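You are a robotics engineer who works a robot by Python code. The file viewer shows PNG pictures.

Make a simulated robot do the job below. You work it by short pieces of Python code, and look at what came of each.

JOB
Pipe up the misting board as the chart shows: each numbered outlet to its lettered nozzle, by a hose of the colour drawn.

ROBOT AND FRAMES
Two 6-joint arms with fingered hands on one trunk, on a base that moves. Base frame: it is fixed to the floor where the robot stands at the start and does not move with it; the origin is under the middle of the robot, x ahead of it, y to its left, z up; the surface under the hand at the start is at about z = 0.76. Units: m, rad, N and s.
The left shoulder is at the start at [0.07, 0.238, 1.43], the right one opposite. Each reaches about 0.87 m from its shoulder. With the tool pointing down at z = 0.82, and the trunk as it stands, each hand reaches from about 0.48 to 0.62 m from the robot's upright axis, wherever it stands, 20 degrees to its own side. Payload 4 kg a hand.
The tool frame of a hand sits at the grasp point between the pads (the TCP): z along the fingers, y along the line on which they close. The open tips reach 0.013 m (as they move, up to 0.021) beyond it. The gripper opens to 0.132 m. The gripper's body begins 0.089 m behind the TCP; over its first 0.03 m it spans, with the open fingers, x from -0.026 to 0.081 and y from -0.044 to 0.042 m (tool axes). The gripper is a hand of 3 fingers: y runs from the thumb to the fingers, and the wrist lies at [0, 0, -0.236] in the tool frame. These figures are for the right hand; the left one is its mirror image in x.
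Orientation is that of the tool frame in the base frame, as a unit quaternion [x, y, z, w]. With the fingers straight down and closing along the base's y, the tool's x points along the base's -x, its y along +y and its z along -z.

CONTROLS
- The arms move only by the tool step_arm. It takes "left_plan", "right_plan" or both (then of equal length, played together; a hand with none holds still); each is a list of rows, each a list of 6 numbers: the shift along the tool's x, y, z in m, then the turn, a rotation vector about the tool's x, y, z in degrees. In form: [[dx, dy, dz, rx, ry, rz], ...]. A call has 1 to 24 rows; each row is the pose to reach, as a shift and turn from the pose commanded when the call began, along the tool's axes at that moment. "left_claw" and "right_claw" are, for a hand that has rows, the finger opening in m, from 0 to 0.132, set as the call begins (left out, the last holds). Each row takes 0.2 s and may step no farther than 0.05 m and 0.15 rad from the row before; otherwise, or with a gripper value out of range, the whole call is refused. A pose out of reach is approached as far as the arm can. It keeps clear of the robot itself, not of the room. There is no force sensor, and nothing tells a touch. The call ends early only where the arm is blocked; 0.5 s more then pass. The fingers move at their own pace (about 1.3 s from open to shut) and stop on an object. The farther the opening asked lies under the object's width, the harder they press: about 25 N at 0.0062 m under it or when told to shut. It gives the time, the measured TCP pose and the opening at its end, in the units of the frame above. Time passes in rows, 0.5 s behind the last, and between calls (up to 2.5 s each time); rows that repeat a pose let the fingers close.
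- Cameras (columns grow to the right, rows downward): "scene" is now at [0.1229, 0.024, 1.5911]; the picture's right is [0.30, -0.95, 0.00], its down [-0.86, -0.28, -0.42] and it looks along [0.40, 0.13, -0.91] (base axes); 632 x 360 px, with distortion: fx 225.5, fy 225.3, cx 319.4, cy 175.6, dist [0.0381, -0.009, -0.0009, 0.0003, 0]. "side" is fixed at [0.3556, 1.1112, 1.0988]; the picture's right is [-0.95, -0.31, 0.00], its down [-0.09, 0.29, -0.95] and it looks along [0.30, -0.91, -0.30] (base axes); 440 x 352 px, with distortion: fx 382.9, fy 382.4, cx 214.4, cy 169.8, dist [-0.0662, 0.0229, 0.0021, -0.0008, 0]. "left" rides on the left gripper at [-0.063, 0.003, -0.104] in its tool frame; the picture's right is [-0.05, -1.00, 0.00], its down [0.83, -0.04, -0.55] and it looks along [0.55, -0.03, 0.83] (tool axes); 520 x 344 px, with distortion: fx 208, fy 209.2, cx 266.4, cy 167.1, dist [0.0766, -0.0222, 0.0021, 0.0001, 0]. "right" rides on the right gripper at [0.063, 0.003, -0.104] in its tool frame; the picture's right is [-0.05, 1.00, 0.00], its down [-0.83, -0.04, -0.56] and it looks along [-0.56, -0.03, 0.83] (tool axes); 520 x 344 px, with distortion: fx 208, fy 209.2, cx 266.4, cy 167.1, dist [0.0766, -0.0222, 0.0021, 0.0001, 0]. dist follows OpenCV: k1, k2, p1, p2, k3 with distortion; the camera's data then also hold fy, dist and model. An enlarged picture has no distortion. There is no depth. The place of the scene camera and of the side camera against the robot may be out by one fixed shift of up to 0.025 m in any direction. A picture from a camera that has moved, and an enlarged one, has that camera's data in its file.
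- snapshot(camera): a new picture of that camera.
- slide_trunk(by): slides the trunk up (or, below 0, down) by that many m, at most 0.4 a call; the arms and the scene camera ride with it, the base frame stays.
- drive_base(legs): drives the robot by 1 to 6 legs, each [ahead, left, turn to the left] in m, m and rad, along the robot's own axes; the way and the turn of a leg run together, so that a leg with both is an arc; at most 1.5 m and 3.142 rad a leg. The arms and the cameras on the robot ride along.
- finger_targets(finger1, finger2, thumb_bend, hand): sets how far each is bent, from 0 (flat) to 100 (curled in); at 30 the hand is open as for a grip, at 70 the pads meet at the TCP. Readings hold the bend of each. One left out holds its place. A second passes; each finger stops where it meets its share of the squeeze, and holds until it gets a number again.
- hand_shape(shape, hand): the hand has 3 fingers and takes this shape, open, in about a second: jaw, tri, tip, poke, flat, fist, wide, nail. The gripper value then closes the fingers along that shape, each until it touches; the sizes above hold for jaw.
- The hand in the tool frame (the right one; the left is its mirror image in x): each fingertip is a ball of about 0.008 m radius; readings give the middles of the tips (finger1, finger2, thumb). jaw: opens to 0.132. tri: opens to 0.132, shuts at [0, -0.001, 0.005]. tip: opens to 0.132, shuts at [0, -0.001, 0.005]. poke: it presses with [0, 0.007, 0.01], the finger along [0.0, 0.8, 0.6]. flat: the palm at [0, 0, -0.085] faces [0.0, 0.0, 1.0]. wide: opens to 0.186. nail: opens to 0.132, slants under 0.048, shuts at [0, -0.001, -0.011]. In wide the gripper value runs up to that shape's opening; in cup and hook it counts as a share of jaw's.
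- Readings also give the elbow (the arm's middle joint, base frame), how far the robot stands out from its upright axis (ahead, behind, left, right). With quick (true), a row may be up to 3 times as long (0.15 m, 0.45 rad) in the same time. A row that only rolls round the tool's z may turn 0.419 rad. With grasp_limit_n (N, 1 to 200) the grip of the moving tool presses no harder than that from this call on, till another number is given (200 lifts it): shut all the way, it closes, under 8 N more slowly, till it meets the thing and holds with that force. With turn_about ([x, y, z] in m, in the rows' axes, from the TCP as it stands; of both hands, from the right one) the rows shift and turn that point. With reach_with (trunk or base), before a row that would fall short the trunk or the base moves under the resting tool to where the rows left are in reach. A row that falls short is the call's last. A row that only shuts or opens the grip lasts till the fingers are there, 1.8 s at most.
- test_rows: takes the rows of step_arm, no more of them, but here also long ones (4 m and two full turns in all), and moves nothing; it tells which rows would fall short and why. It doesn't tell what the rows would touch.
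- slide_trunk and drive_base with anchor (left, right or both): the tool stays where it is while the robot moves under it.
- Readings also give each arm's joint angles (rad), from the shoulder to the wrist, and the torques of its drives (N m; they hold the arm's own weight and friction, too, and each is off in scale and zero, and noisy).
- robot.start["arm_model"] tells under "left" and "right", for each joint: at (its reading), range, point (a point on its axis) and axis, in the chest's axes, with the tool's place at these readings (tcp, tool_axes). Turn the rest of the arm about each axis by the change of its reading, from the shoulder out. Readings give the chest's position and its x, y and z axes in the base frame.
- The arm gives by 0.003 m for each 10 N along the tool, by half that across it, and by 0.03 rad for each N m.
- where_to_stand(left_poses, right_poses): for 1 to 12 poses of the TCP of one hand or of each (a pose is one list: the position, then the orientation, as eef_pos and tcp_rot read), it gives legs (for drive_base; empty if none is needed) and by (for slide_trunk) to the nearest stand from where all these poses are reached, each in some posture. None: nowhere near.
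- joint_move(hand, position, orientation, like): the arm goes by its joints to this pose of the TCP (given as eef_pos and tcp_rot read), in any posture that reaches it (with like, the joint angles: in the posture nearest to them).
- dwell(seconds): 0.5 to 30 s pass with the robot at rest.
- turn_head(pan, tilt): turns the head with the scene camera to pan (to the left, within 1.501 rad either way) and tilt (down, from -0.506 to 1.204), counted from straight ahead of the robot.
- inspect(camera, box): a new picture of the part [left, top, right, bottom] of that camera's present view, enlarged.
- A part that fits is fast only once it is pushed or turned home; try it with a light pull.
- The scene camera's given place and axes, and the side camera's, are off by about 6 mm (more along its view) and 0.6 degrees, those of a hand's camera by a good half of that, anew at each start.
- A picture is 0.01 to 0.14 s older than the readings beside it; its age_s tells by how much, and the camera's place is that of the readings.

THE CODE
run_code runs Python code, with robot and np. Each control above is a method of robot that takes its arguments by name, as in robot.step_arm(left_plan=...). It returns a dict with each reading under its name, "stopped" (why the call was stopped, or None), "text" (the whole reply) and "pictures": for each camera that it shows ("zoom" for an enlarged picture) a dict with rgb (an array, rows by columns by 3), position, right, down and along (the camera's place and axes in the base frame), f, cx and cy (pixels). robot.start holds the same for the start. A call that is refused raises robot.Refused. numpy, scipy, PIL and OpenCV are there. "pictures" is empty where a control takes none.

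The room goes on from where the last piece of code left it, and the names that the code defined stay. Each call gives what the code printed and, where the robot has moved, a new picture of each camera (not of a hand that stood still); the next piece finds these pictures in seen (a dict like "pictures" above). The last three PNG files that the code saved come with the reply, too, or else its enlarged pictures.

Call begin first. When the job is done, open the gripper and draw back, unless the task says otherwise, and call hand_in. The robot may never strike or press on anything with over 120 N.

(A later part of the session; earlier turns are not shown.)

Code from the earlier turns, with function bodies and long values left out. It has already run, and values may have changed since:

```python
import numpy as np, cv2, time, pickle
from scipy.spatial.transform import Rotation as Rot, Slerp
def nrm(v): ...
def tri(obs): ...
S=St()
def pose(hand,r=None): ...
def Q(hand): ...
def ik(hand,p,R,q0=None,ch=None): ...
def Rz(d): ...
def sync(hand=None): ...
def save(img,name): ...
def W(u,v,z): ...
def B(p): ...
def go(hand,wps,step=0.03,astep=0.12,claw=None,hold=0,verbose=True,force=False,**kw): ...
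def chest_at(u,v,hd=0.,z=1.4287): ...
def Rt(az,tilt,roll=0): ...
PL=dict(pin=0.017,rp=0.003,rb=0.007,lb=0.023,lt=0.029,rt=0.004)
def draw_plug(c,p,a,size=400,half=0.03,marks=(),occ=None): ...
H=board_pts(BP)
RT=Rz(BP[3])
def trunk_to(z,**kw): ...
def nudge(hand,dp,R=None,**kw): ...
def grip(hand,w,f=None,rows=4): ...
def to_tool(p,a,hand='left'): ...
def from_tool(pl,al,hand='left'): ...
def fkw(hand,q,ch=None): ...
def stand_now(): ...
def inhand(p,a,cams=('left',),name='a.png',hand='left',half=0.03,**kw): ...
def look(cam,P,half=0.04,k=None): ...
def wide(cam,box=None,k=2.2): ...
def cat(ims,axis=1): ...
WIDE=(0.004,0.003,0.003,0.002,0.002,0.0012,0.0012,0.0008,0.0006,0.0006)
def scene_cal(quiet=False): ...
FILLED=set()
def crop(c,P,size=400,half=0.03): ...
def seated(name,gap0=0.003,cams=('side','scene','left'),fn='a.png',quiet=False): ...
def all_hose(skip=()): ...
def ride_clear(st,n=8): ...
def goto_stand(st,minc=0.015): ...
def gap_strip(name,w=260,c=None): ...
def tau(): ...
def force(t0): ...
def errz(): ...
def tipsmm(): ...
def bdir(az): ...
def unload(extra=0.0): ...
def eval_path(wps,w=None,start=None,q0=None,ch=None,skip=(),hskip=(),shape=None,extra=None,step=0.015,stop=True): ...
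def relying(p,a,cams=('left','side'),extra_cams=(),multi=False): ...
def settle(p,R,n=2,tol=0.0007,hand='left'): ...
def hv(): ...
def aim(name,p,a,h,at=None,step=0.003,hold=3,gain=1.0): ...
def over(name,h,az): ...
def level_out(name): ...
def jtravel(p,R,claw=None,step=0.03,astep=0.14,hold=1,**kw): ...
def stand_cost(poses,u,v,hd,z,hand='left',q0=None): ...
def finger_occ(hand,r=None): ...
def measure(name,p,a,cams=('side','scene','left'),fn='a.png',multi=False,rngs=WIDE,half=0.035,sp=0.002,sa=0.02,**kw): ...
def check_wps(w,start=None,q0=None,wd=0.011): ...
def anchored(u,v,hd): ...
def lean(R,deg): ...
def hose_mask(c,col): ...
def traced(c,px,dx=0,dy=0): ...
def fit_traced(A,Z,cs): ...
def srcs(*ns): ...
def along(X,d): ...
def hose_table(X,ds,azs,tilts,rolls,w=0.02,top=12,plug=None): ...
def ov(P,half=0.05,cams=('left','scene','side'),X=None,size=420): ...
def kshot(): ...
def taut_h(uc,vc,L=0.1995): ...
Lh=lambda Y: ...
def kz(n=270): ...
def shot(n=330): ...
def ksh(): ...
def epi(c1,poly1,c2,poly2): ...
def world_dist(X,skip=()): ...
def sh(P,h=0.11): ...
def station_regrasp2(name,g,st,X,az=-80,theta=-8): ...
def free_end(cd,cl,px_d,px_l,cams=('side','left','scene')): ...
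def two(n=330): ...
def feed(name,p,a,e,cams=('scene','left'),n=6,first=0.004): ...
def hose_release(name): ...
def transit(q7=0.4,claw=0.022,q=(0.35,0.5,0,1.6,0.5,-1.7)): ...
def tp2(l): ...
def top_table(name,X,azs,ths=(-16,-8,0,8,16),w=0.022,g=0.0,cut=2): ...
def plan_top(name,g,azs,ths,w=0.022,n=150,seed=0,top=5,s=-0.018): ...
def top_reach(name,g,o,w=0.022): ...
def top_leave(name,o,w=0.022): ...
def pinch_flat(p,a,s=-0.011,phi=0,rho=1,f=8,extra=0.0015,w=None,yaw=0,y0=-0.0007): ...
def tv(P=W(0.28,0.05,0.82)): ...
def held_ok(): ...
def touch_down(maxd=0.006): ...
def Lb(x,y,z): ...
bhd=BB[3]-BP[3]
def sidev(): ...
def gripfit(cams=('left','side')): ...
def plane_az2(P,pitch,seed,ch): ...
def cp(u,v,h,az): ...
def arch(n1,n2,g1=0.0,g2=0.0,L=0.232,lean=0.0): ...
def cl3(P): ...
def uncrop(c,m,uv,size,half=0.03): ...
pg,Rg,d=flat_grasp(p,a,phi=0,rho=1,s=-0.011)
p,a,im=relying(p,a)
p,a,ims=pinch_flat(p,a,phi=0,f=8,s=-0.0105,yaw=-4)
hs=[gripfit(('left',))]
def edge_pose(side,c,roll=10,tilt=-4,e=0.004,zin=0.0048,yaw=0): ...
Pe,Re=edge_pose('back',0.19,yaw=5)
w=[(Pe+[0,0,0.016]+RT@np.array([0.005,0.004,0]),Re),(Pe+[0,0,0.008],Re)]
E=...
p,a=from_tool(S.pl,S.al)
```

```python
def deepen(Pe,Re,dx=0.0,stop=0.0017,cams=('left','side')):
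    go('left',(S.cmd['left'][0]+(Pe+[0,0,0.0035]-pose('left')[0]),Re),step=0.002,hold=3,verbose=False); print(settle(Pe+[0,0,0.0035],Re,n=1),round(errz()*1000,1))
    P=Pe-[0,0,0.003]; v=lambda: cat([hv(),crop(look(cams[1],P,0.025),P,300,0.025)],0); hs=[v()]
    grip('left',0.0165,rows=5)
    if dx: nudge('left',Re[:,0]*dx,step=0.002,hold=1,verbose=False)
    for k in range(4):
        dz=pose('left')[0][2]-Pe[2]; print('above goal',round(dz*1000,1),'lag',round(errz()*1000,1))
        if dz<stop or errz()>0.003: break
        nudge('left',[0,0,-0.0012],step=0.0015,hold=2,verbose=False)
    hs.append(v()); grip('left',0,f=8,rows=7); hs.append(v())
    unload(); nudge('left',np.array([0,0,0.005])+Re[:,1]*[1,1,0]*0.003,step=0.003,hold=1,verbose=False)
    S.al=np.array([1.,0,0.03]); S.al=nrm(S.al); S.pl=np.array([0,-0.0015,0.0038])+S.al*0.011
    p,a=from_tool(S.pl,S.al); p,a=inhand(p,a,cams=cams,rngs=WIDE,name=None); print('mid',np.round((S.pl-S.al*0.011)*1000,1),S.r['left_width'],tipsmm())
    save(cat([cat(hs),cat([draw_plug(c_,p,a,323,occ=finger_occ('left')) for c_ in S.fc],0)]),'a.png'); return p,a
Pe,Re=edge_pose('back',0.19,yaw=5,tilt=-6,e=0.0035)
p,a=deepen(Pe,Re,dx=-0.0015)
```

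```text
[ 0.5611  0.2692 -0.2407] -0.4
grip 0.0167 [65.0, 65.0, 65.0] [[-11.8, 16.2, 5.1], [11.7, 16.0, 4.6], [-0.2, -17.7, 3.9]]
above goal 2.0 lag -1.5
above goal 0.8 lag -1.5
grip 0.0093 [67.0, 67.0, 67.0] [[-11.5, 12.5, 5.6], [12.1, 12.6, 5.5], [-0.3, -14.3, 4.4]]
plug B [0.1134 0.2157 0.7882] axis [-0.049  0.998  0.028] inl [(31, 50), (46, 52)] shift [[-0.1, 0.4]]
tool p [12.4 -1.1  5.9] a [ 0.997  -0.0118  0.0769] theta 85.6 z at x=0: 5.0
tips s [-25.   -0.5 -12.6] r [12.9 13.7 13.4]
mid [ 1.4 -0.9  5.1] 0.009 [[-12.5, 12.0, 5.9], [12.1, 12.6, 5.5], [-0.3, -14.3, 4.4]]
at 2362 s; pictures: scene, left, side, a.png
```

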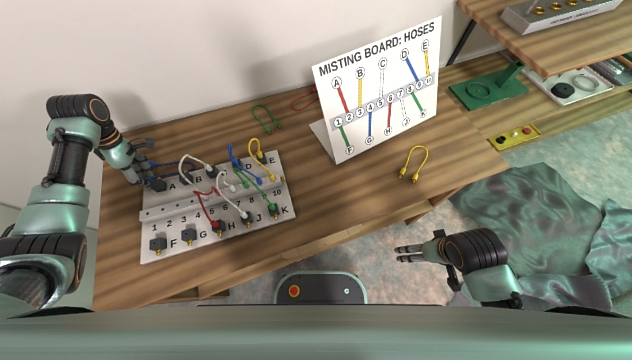

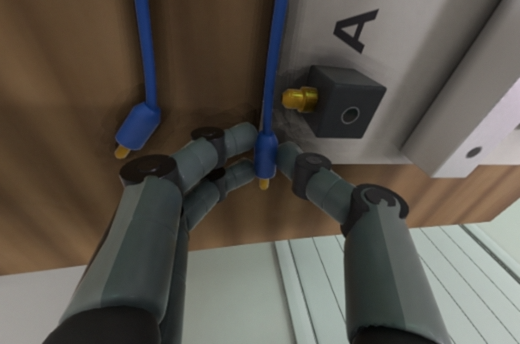

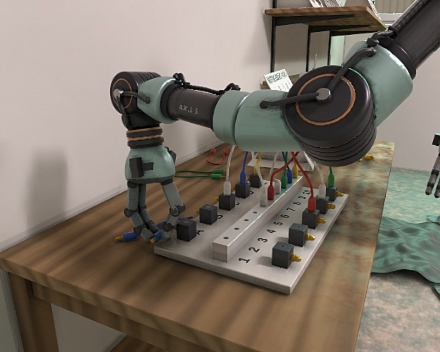

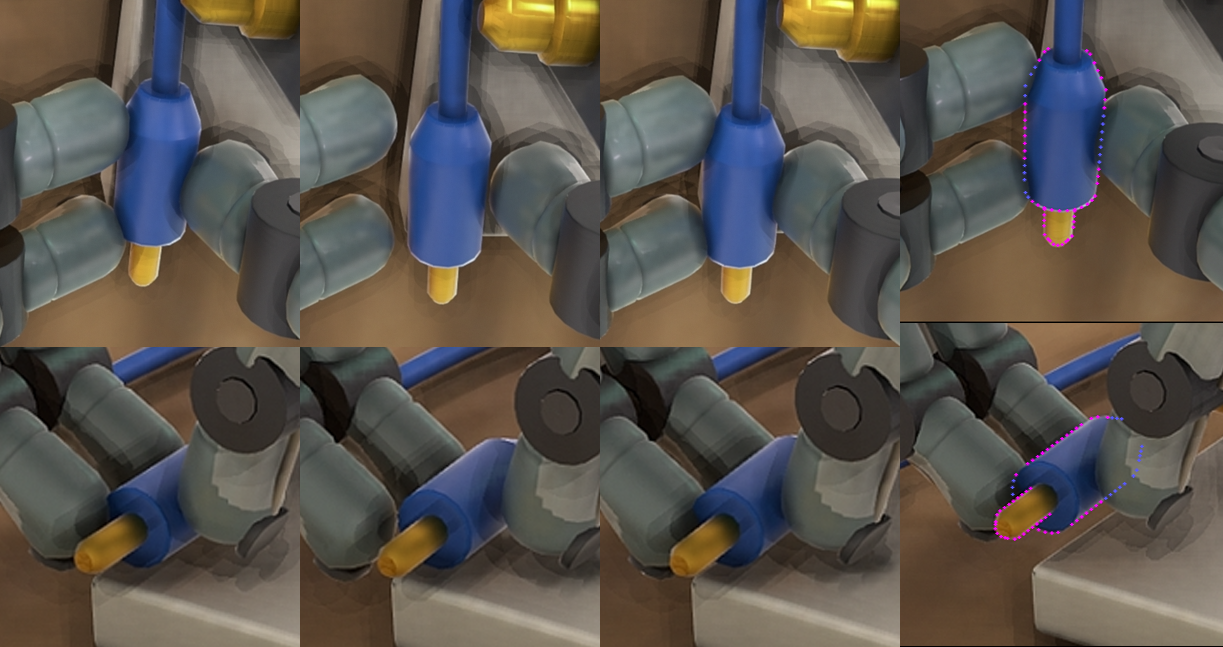

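```python
go('left',(W(0.128,0.225,0.797),Rt(-85,0)),step=0.006,astep=0.06,hold=1,verbose=False); hs=[gripfit()]
st=(-0.525,-0.07,0,1.24); print(stand_cost([S.cmd['left']],*st))
def right_clear(st):
    c0,R0=chest_at(*stand_now()); c1,R1=chest_at(*st); p,R=pose('right'); M=R1@R0.T
    return clearance(c1+M@(p-c0),M@R,sp=hand_spheres(max(0,S.r['right_width']),'right'))[0]
print(right_clear(st), right_clear((-0.54,-0.07,0,1.24)))
```

```text
t 2363.3 w 0.009 mid [ 1.3 -0.9  5. ] a [ 0.997 -0.015  0.074] [(30, 50), (50, 53)]
(1.2797402432117355e-10, [array([ 0.8782,  0.1009,  0.    ,  0.6966,  0.0652, -1.5789,  0.01  ])])
0.027066546517432222 0.042063008092508986
at 2364 s; pictures: scene, left, side, 3954_zoom.png, 3955_zoom.png, 3956_zoom.png
```

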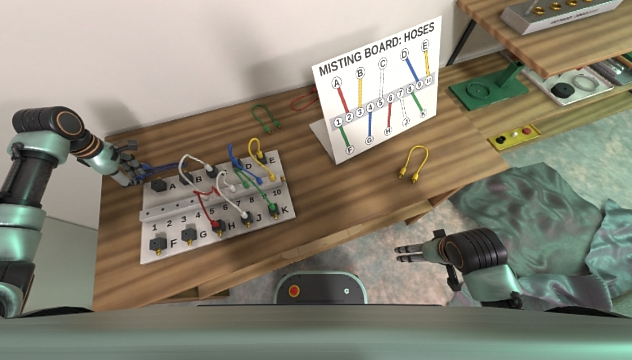

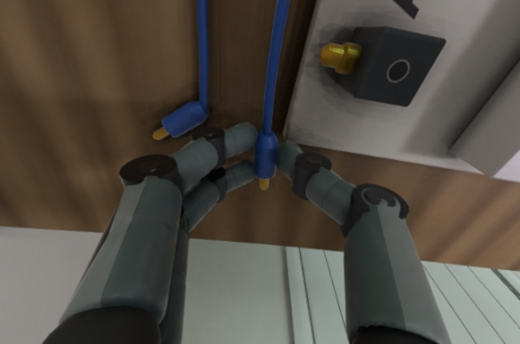

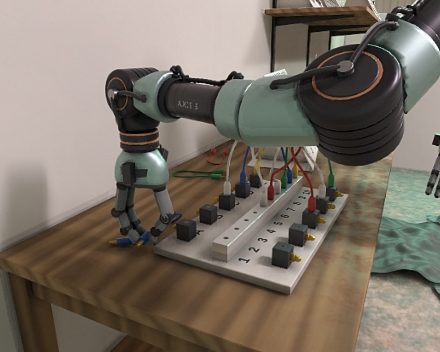

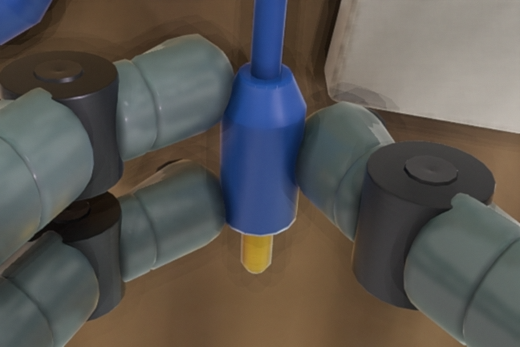

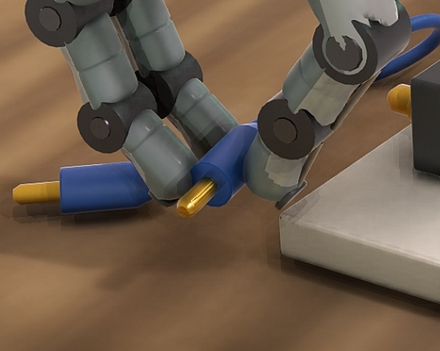

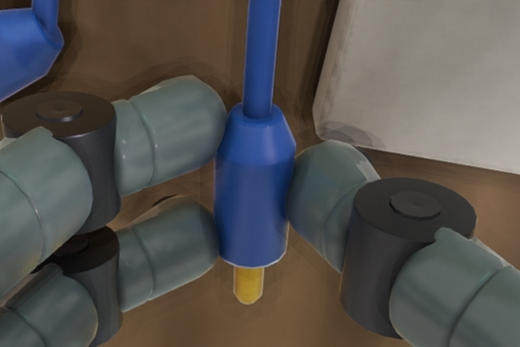

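```python
anchored(-0.53,-0.07,0); hs=[gripfit()]
def level_path(w,ends,pitch=91,azs=np.arange(-14,22,2.),n=8):
    r=eval_path(w,w=0.011,stop=False); q0=r['q']; best=None
    for Pe_ in ends:
        for az in azs:
            q1,e,m=ik('left',Pe_,Rt(az,pitch),[q0[0]-0.2,q0[1],0,1.6,0,0.1,1.6],None)
            if e<0.001 and (best is None or abs(q1[4])<best[0]): best=(abs(q1[4]),az,q1,Pe_)
    _,az,q1,Pe_=best; print('mid q',np.round(q0,2),'end az',az,np.round(q1,2),B(Pe_))
    return w+[fkw('left',q0+(q1-q0)*k/n,None) for k in range(1,n)]+[(Pe_,Rt(az,pitch))]
w=level_path([(W(0.125,0.215,0.825),Rt(-70,22)),(W(0.135,0.19,0.865),Rt(-32,44)),(W(0.145,0.185,0.89),Rt(0,58))],[W(0.14,0.19,0.915),W(0.13,0.21,0.925)])
r=check_wps(w)
if r['qc']<50 and r['c']>0.005 and r['hc']>0.005:
    go('left',w,step=0.014,astep=0.10,hold=1); hs.append(gripfit(('left',)))
save(cat([cat(hs),tv(W(0.15,0.2,0.9))],0),'a.png')
```

```text
None [-0.533 -0.07   0.316  1.241] [0.1281 0.2221 0.7966] [ 0.93  0.08  0.    0.61  0.05 -1.54  0.02]
t 2369.7 w 0.0088 mid [ 2.  -0.9  6.2] a [ 0.996 -0.013  0.084] [(34, 50), (52, 54)]
mid q [ 0.22  0.05  0.    1.7   0.04 -0.91  1.58] end az 0.0 [ 0.03  0.12  0.    1.63  0.03 -0.07  1.66] [0.13  0.21  0.925]
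clear 13.8 hoses 97.2 qc 0.9 [ 0.03  0.12  0.    1.63  0.03 -0.07  1.66]
left B [0.1294 0.2098 0.9261] err mm [-0.6 -0.2  1.1] deg [-0.08 -0.14 -0.11] w 0.0088 q [ 0.02  0.12  0.    1.64  0.05 -0.07  1.64]
t 2377.1 w 0.0088 mid [ 3.  -0.8  7.1] a [ 0.998 -0.031  0.045] [(41, 51)]
at 2379 s; pictures: scene, right, left, side, a.png
```

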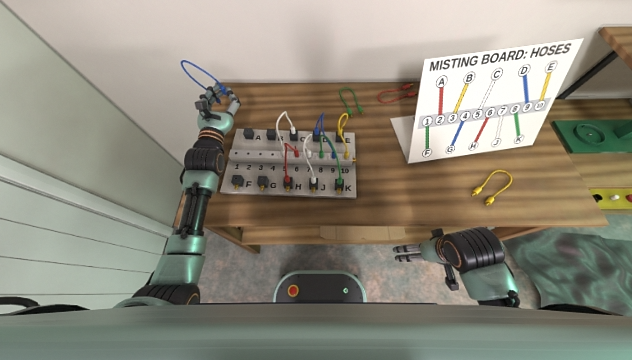

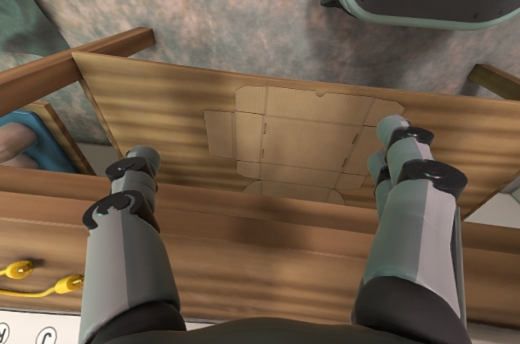

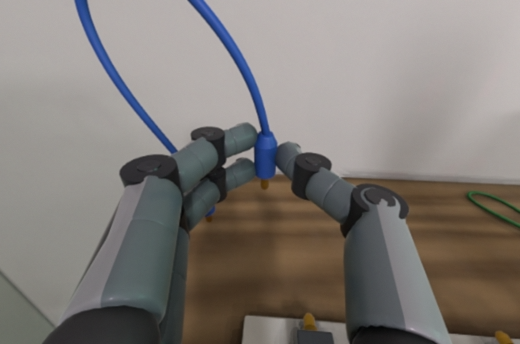

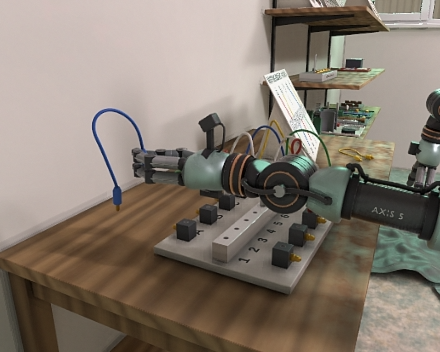

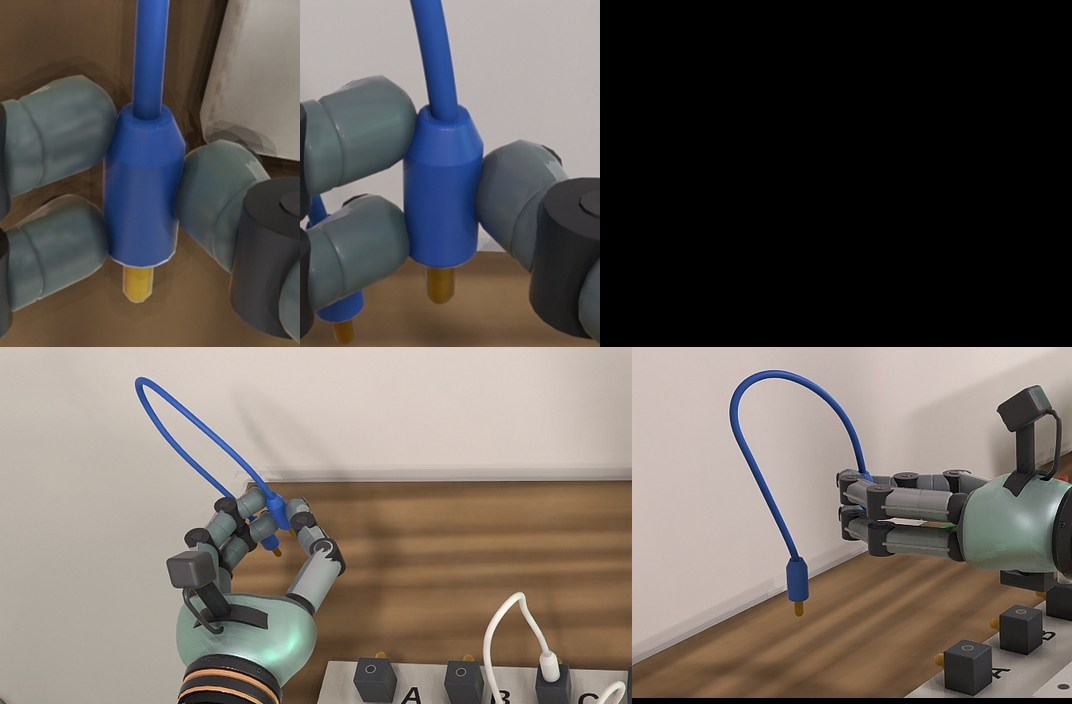

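```python
Pv=W(0.15,0.2,0.9); c1=look('scene',Pv,0.14); c2=look('side',Pv,0.12)
ft,res=tri([(c1,(279,209)),(c2,(167,268))]); p,a=from_tool(S.pl,S.al); d=(ft-(p+a*PL['pin']))@RT; print(d,res,np.degrees(np.arctan2(d[1],d[0])))
w=[(W(0.05,0.19,0.94),Rt(-4,90))]; r=check_wps(w)
go('left',w,step=0.015,astep=0.08,hold=0)
trunk_to(1.34,anchor='left'); sync(); anchored(-0.60,-0.12,0)
scene_cal()
p,a=from_tool(S.pl,S.al); p,a=inhand(p,a,cams=('left','scene','side'),rngs=WIDE); print('mid',(S.pl-S.al*0.011)*1000)
for yaw in (0,-8,-15):
    at=RT@nrm([-0.03,0,-1]); R0=Rz(yaw)@pose('left')[1]; a_=R0@S.al; ax=np.cross(a_,at); s=np.linalg.norm(ax)
    R=Rot.from_rotvec(ax/s*np.arcsin(s)).as_matrix()@R0; P=H['G']+[0,0,-0.0075]-R@(S.pl+S.al*PL['pin']); sp=hand_spheres(0.022)
    Xs=B(P+sp[:,:3]@R.T); d_=world_dist(Xs)-sp[:,3]; o=np.argsort(d_)[:4]
    print(yaw,o,np.round(d_[o]*1000,1),round(hose_clear(P,R,all_hose(),0.022)*1000),np.round(ik('left',P,R,Q('left'),None)[0],2))
```

```text
[ 0.0284  0.0394 -0.0521] [0.0023, 0.0023] 54.18274402743806
clear 62.1 hoses 88.3 qc 0.8 [-0.22  0.15  0.    1.93  0.27 -0.14  1.45]
left B [0.0497 0.1892 0.9388] err mm [-0.3 -0.8 -1.2] deg [ 0.01 -0.16 -0.17] w 0.0087 q [-0.23  0.15  0.    1.94  0.29 -0.13  1.43]
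chest z 1.2662
None [-0.598 -0.114 -0.142  1.265] [0.0507 0.191  0.9401] [-0.02  0.26  0.    1.63  1.2  -0.07  0.63]
holes ['1', '2', '3', '4', 'A', 'B', 'F', 'G'] rms 0.05 d [ 4.7 -6.8  7.3] [ 0.17 -0.08  0.15]
plug B [0.057  0.1893 0.9273] axis [ 0.116 -0.047 -0.992] inl [(37, 51), (33, 34), (0, 3)] shift [[0.2, -0.9], [0.0, 0.0]]
tool p [12.8 -1.2  6.4] a [ 0.9921 -0.0391  0.1189] theta 83.2 z at x=0: 4.9
tips s [-25.7  -1.4 -12.7] r [12.5 13.8 13.6]
mid [ 1.9034 -0.7764  5.1353]
0 [16 31 17 30] [2.7 6.  6.2 9.7] 39 [-0.44 -0.02  0.    1.78  2.4  -0.11 -0.9 ]
-8 [16 31 17 30] [2.6 5.1 6.6 9.1] 45 [-0.43  0.1   0.    1.76  2.07 -0.21 -0.47]
-15 [16 31 17 30] [2.3 4.1 6.6 8.4] 48 [-0.4   0.19  0.    1.74  2.02 -0.31 -0.36]
at 2388 s; pictures: scene, right, left, side, a.png
```

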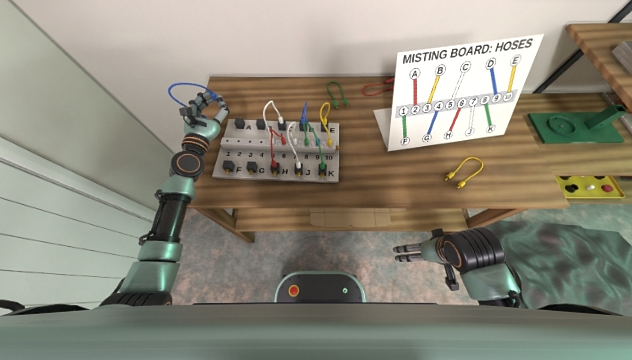

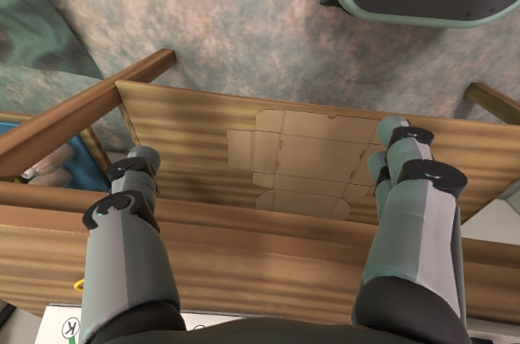

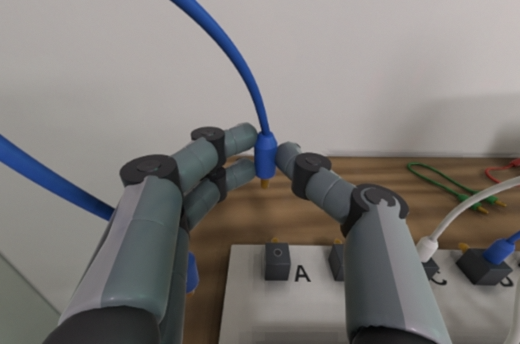

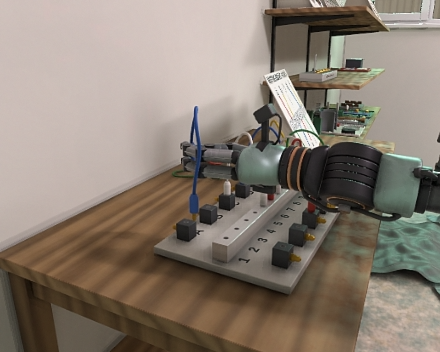

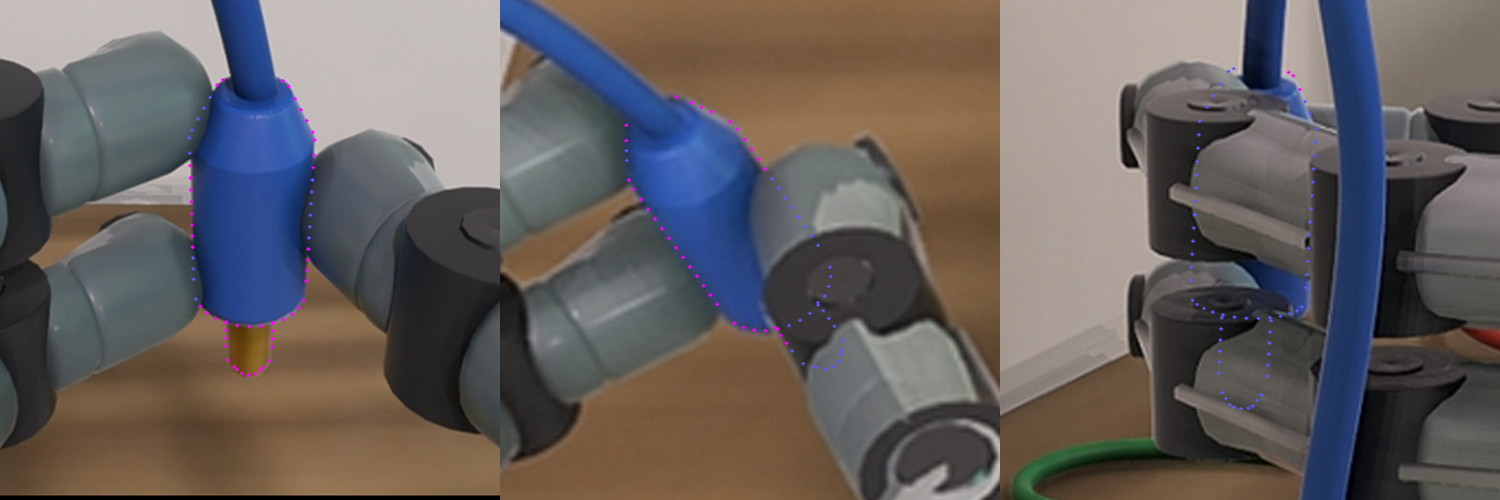

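```python
pc,Rc=S.cmd['left']; b=plane_az2(pc,76,[-0.02,0.26,0,1.63,0,-0.3,1.7],None); print(b)
best=min(((abs(ik('left',pc,Rt(az,76),b[2],None)[0][4]),az) for az in np.arange(b[1]-4,b[1]+4.1,1.))); az=best[1]; print(best)
w=[(pc,Rt(az,76))]; r=check_wps(w); go('left',w,astep=0.05,hold=2)
trunk_to(1.34); hs=[gripfit(('left',))]
save(cat([hs[0],tv(W(0.06,0.2,1.02))]),'a.png')
```

```text
(np.float64(0.03476099456435786), np.float64(4.0), array([ 0.0153,  0.1884,  0.    ,  1.7966, -0.0348, -0.4942,  1.8003]))
(np.float64(0.007804109835723287), np.float64(3.0))
clear 99.6 hoses 87.4 qc 50.3 [ 0.01  0.2   0.    1.8   0.01 -0.49  1.77]
Traceback (most recent call last):
  File "code424", line 3, in <module>
    w=[(pc,Rt(az,76))]; r=check_wps(w); go('left',w,astep=0.05,hold=2)
                                        ~~^^^^^^^^^^^^^^^^^^^^^^^^^^^^
MoveErr: left unreachable err 0.0000 margin 0.604 jump 0.71 q [ 0.0143  0.2027  0.      1.7953  0.0078 -0.4882  1.7724]
at 2388 s; pictures: none, as the robot has not moved
```

```python
def qblend(P,R,seed,n=12):
    q0=ik('left',*S.cmd['left'],Q('left'),None)[0]; q1,e,m=ik('left',P,R,seed,None); print('q',np.round(q0,2),'->',np.round(q1,2),round(e,4))
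    return [fkw('left',q0+(q1-q0)*k/n,None) for k in range(1,n)]+[(P,R)]
w=qblend(pc,Rt(az,76),b[2],n=8); r=check_wps(w); go('left',w,astep=0.05,hold=2)
trunk_to(1.34); hs=[gripfit(('left',))]
save(cat([hs[0],tv(W(0.06,0.2,1.02))]),'a.png')
```

```text
q [-0.02  0.26  0.    1.63  1.19 -0.07  0.64] -> [ 0.01  0.2   0.    1.8   0.01 -0.49  1.77] 0.0
clear 93.9 hoses 65.6 qc 0.6 [ 0.01  0.2   0.    1.8   0.01 -0.49  1.77]
left B [0.0485 0.191  0.9407] err mm [-2.2 -0.   0.6] deg [-0.13 -0.19 -0.04] w 0.0087 q [ 0.01  0.2   0.    1.8   0.01 -0.48  1.77]
chest z 1.3397
t 2392.9 w 0.0087 mid [ 3.2 -1.   7.5] a [ 0.998 -0.034  0.057] [(31, 48)]
at 2394 s; pictures: scene, right, left, side, a.png
```

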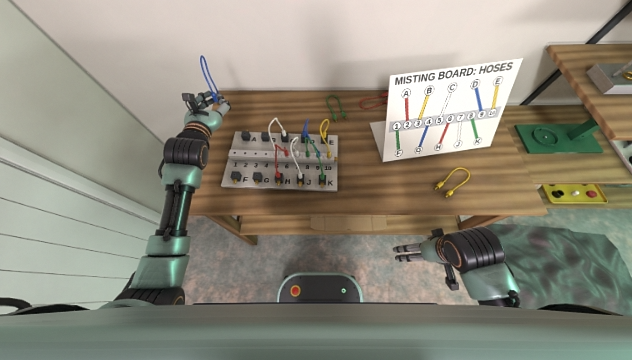

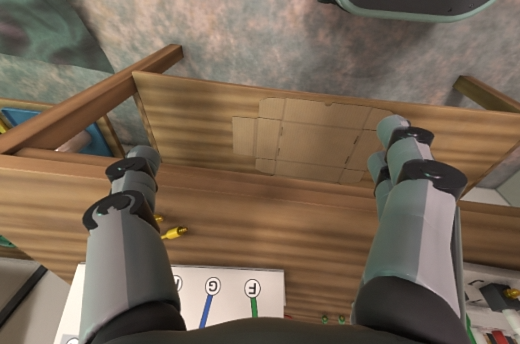

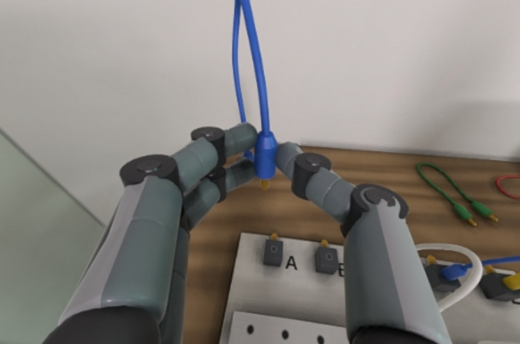

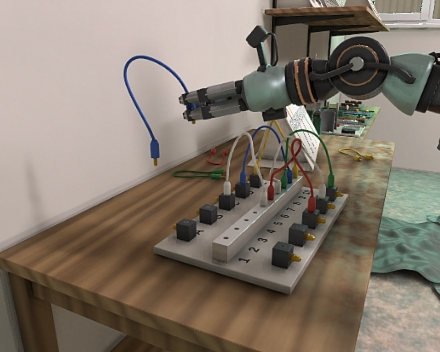

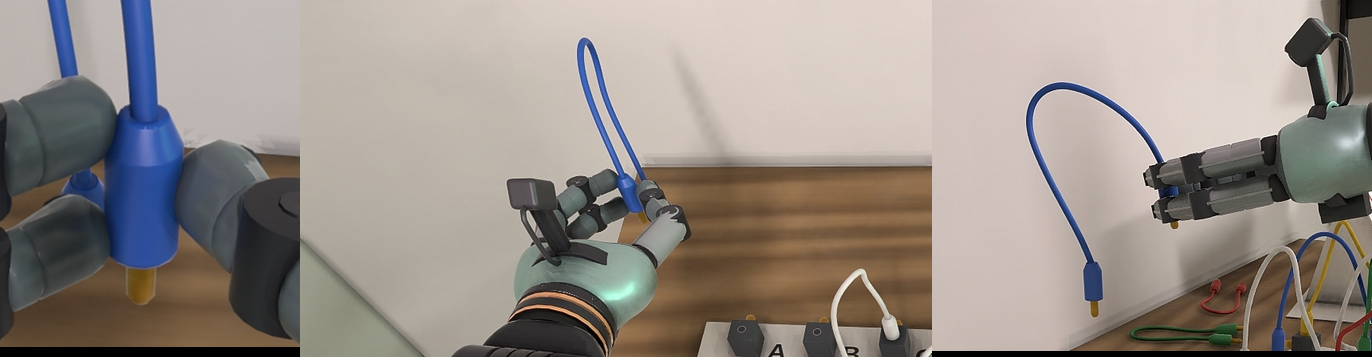

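```python
def level_pose(name,h,az,lean):
    at=RT@nrm([-lean,0,-1]); R0=Rt(az,85); a_=R0@S.al; ax=np.cross(a_,at); s=np.linalg.norm(ax)
    R=Rot.from_rotvec(ax/s*np.arcsin(s)).as_matrix()@R0
    return H[name]+[0,0,h]-R@(S.pl+S.al*PL['pin']),R
S.al=nrm([0.995,-0.037,0.095]); S.pl=np.array([0.0019,-0.0008,0.0053])+S.al*0.011
P1,R1=level_pose('G',0.10,-6,0.08); P1=P1+RT@np.array([-0.014,0.012,0])
w=qblend(P1,R1,[-0.3,0.1,0,1.5,0,0.2,1.6],n=12)
P2,R2=level_pose('G',0.03,-6,0.07); P3,R3=level_pose('G',0.011,-6,0.05)
w2=[(P2+RT@np.array([-0.012,0.004,0]),R2),(P3,R3)]
r=check_wps(w+w2)
if r['qc']<50 and r['c']>0.002 and r['hc']>0.004:
    go('left',w,step=0.02,astep=0.08,hold=4); go('left',w2,step=0.008,hold=3)
    p,a=from_tool(S.pl,S.al); p,a,e=measure('G',p,a,cams=('left','scene','side')); save(tv(H['G']+[0,0,0.05]),'b.png')
```

```text
q [ 0.01  0.21  0.    1.78  0.01 -0.47  1.77] -> [-0.51  0.07  0.    1.92 -1.41  0.08  3.  ] 0.0054
clear 18.4 hoses 44.5 qc 51.0 [-0.36  0.01  0.    1.53 -0.38  0.28  1.9 ]
at 2394 s; pictures: none, as the robot has not moved
```

```python
trunk_to(1.39)
for az in (-8,-4,0):
    P1,R1=level_pose('G',0.10,az,0.08); P1=P1+RT@np.array([-0.014,0.012,0]); P3,R3=level_pose('G',-0.007,az,0.05)
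    print(az,np.round(ik('left',P1,R1,[-0.3,0.1,0,1.5,0,0.3,1.6],None)[0],2),np.round(ik('left',P3,R3,[-0.3,0.1,0,1.3,0,0.5,1.6],None)[0],2))
az=-5
P1,R1=level_pose('G',0.10,az,0.08); P1=P1+RT@np.array([-0.014,0.012,0])
w=qblend(P1,R1,[-0.3,0.1,0,1.5,0,0.3,1.6],n=14)
P2,R2=level_pose('G',0.03,az,0.07); P3,R3=level_pose('G',0.011,az,0.05)
w2=[(P2+RT@np.array([-0.012,0.004,0]),R2),(P3,R3)]
r=check_wps(w+w2)
if r['qc']<50 and r['c']>0.002 and r['hc']>0.004:
    go('left',w,step=0.02,astep=0.08,hold=4); scene_cal(quiet=True); go('left',w2,step=0.008,hold=3)
    p,a=from_tool(S.pl,S.al); p,a,e=measure('G',p,a,cams=('left','scene','side')); save(tv(H['G']+[0,0,0.05]),'b.png')
```

```text
chest z 1.3871
-8 [-0.46  0.08  0.    1.76 -0.84  0.16  2.44] [-0.23  0.02  0.    1.18 -0.29  0.5   1.8 ]
-4 [-0.46  0.02  0.    1.76 -0.58  0.11  2.13] [-0.24 -0.01  0.    1.19 -0.15  0.48  1.65]
0 [-0.46 -0.03  0.    1.76 -0.1   0.1   1.6 ] [-0.24 -0.05  0.    1.18 -0.01  0.48  1.5 ]
q [ 0.02  0.2   0.    1.79  0.01 -0.49  1.77] -> [-0.46  0.04  0.    1.76 -0.67  0.12  2.23] 0.0
clear 18.4 hoses 43.6 qc 1.2 [-0.28 -0.    0.    1.29 -0.21  0.42  1.72]
left B [-0.1168  0.1143  0.9342] err mm [-1.5  0.9  0.3] deg [ 0.13 -0.08 -0.2 ] w 0.0087 q [-0.47  0.04  0.    1.77 -0.67  0.13  2.22]
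left B [-0.1039  0.1016  0.8438] err mm [-1.7  0.2 -1. ] deg [ 0.25  0.25 -0.18] w 0.0087 q [-0.29 -0.    0.    1.3  -0.22  0.42  1.73]
tip-hole mm [-1.28  0.43  9.1 ] axis [-0.057  0.014] vs hand [ 0.6  0.  -0.9] [(30, 49), (30, 39), (1, 8)] [1, 5, 2]
at 2404 s; pictures: scene, right, left, side, a.png, b.png
```

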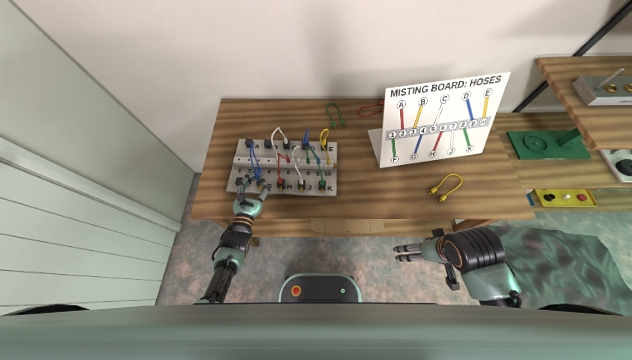

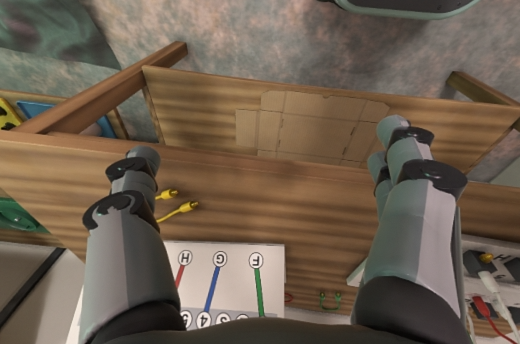

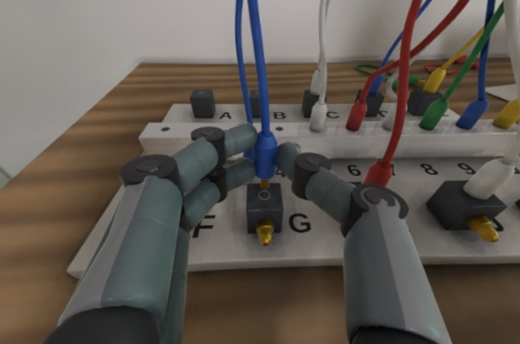

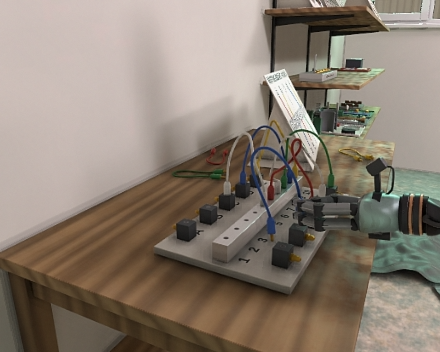

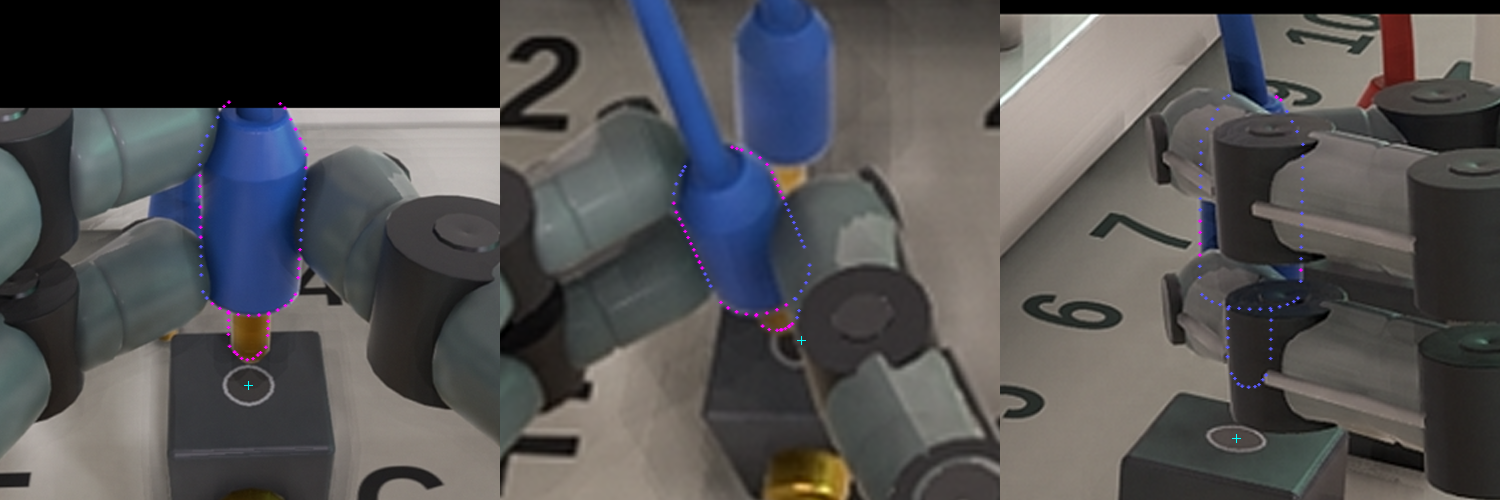

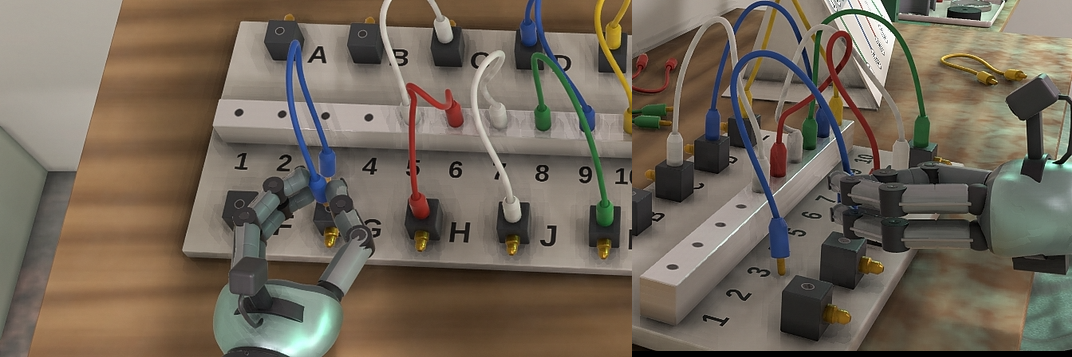

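```python
at=RT@nrm([-0.025,0,-1]); cams=('left','scene','side'); name='G'
for i in range(3):
    p,a=aim(name,p,a,0.002,at if i==0 else None); p,a,e=measure(name,p,a,cams=cams,fn=None)
    if np.linalg.norm(e[:2])<0.0008: break
ims=[hv()]
if np.linalg.norm(e[:2])<0.0015:
    S.pl,S.al=to_tool(p,a); z0=errz(); t0=tau()
    nudge('left',np.r_[-e[:2]*0.6,-e[2]-0.0045],step=0.002,hold=3,verbose=False); ims.append(hv())
    for k in range(4):
        pp_,aa_=from_tool(S.pl,S.al); gh=pp_[2]-H[name][2]; print('gap by hand %.1f lag %.1f'%(gh*1000,(errz()-z0)*1000),np.round(force(t0),1),tipsmm())
        if gh<0.0068 or errz()-z0>0.004: break
        nudge('left',[0,0,-0.0015],step=0.0015,hold=3,verbose=False); ims.append(hv())
    g,p,a=seated(name,0.007,cams=cams[:2],fn='b.png')
save(cat(ims),'a.png')
```

```text
tip-hole mm [0.78 1.15 2.7 ] axis [-0.028  0.   ] vs hand [ 0.7  0.2 -0.7] [(33, 50), (28, 34), (4, 7)] [0, 5, 1]
tip-hole mm [-1.02 -0.38  2.65] axis [-0.025 -0.002] vs hand [-0.1  0.  -1.1] [(31, 50), (30, 35), (0, 7)] [1, 5, 1]
tip-hole mm [0.74 0.89 2.03] axis [-0.034 -0.004] vs hand [ 0.5  0.1 -0.8] [(27, 50), (27, 38), (0, 7)] [0, 5, 1]
gap by hand 11.0 lag 1.5 [ 0.5 -1.  -2.7] [[-12.5, 12.0, 5.9], [11.7, 12.3, 4.9], [-0.3, -14.3, 4.4]]
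gap by hand 9.1 lag 1.1 [ 1.7 -1.3 -4.5] [[-11.1, 11.7, 5.2], [11.7, 12.3, 4.9], [-0.2, -12.8, 4.2]]
gap by hand 8.9 lag 2.4 [ 1.6 -0.8 -5.3] [[-11.1, 11.7, 5.2], [11.7, 12.3, 4.9], [-0.2, -12.8, 4.2]]
gap by hand 6.9 lag 1.9 [ 2.6  0.3 -5.2] [[-11.1, 11.7, 5.2], [11.7, 12.3, 4.9], [-0.2, -12.8, 4.2]]
G gap mm 6.03 axis [-0.001  0.026 -1.   ] xy [0.2 0. ] [(22, 31), (29, 30)]
at 2413 s; pictures: scene, left, side, b.png, a.png
```

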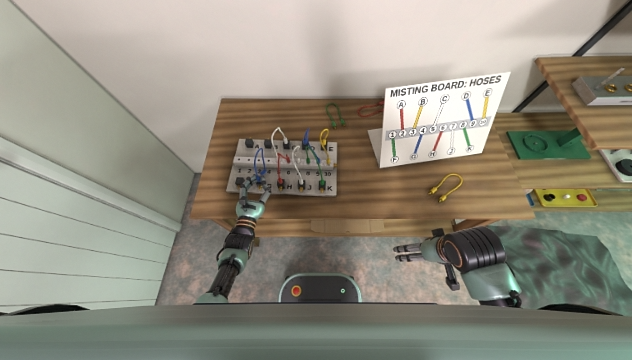

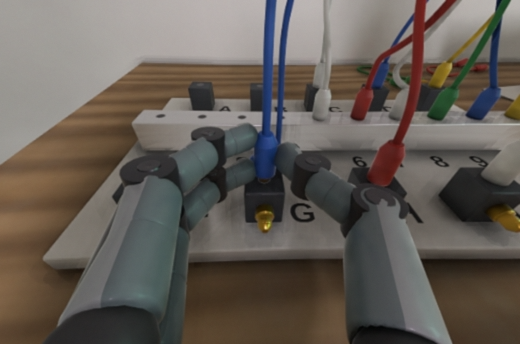

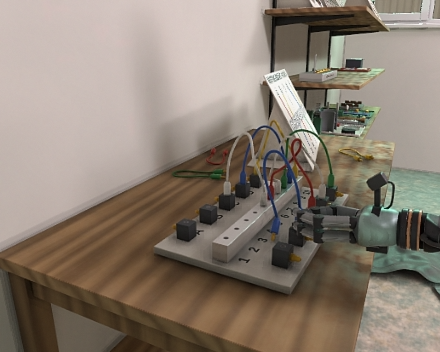

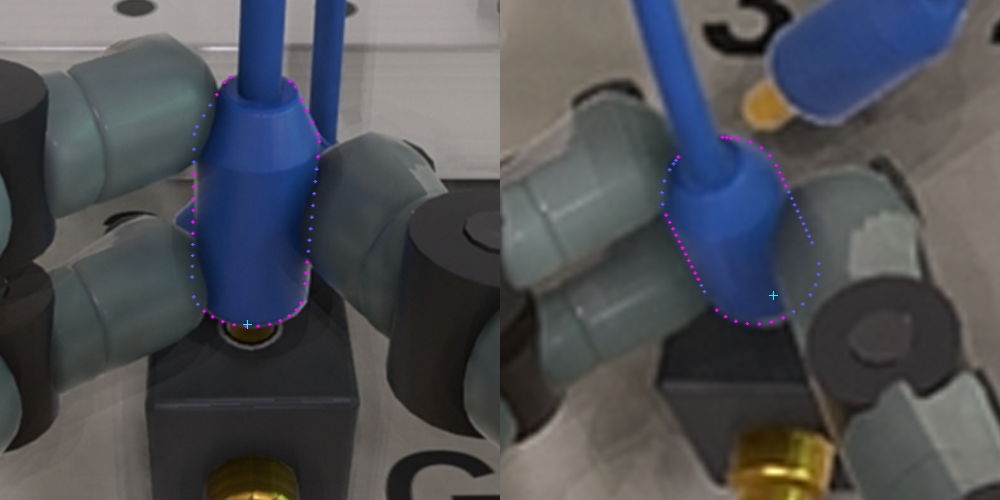

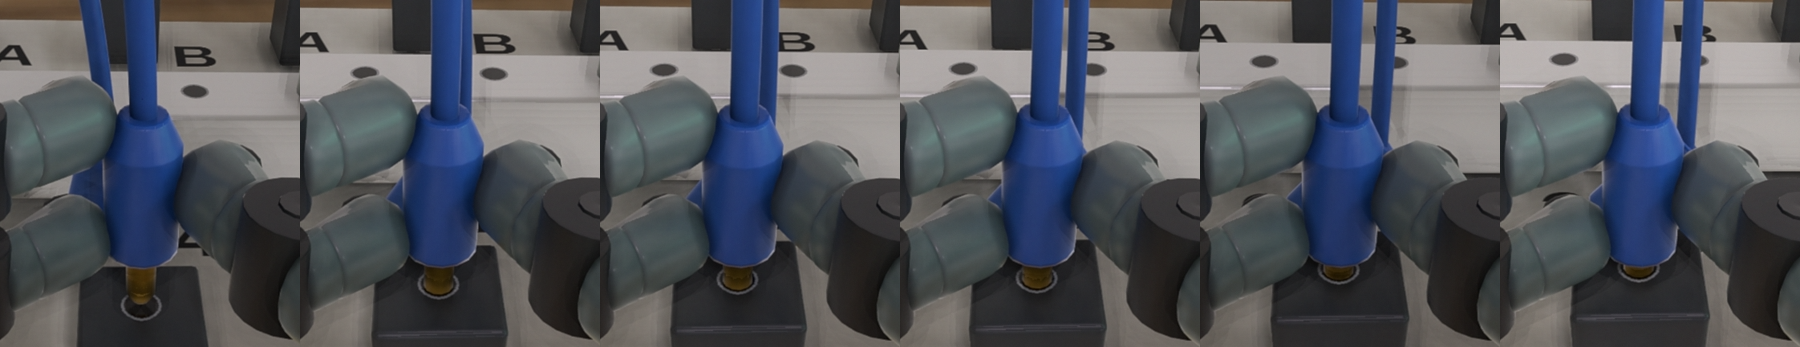

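```python
unload(); grip('left',0.015,rows=4); grip('left',0.022,rows=4)
cs=level_out('G'); FILLED.add('G')
Pv=W(-0.06,0.09,0.85); cs=[look('side',Pv,0.09),look('scene',Pv,0.09),wide('left',k=1.3)]
save(cat([c['rgb'] for c in cs]),'a.png'); save(cat([gap_strip('G'),ov(W(-0.05,0.10,0.79),0.035,cams=('side','scene'))]),'b.png')
```

```text
grip 0.015 [65.0, 65.0, 65.0] [[-12.0, 14.9, 5.5], [12.0, 16.2, 5.5], [-0.1, -16.7, 3.5]]
grip 0.0227 [63.0, 64.0, 63.0] [[-12.6, 19.3, 5.7], [12.8, 19.3, 4.4], [0.8, -19.7, 3.9]]
lag 0.0005790049611085115
at 2420 s; pictures: scene, left, side, a.png, b.png
```

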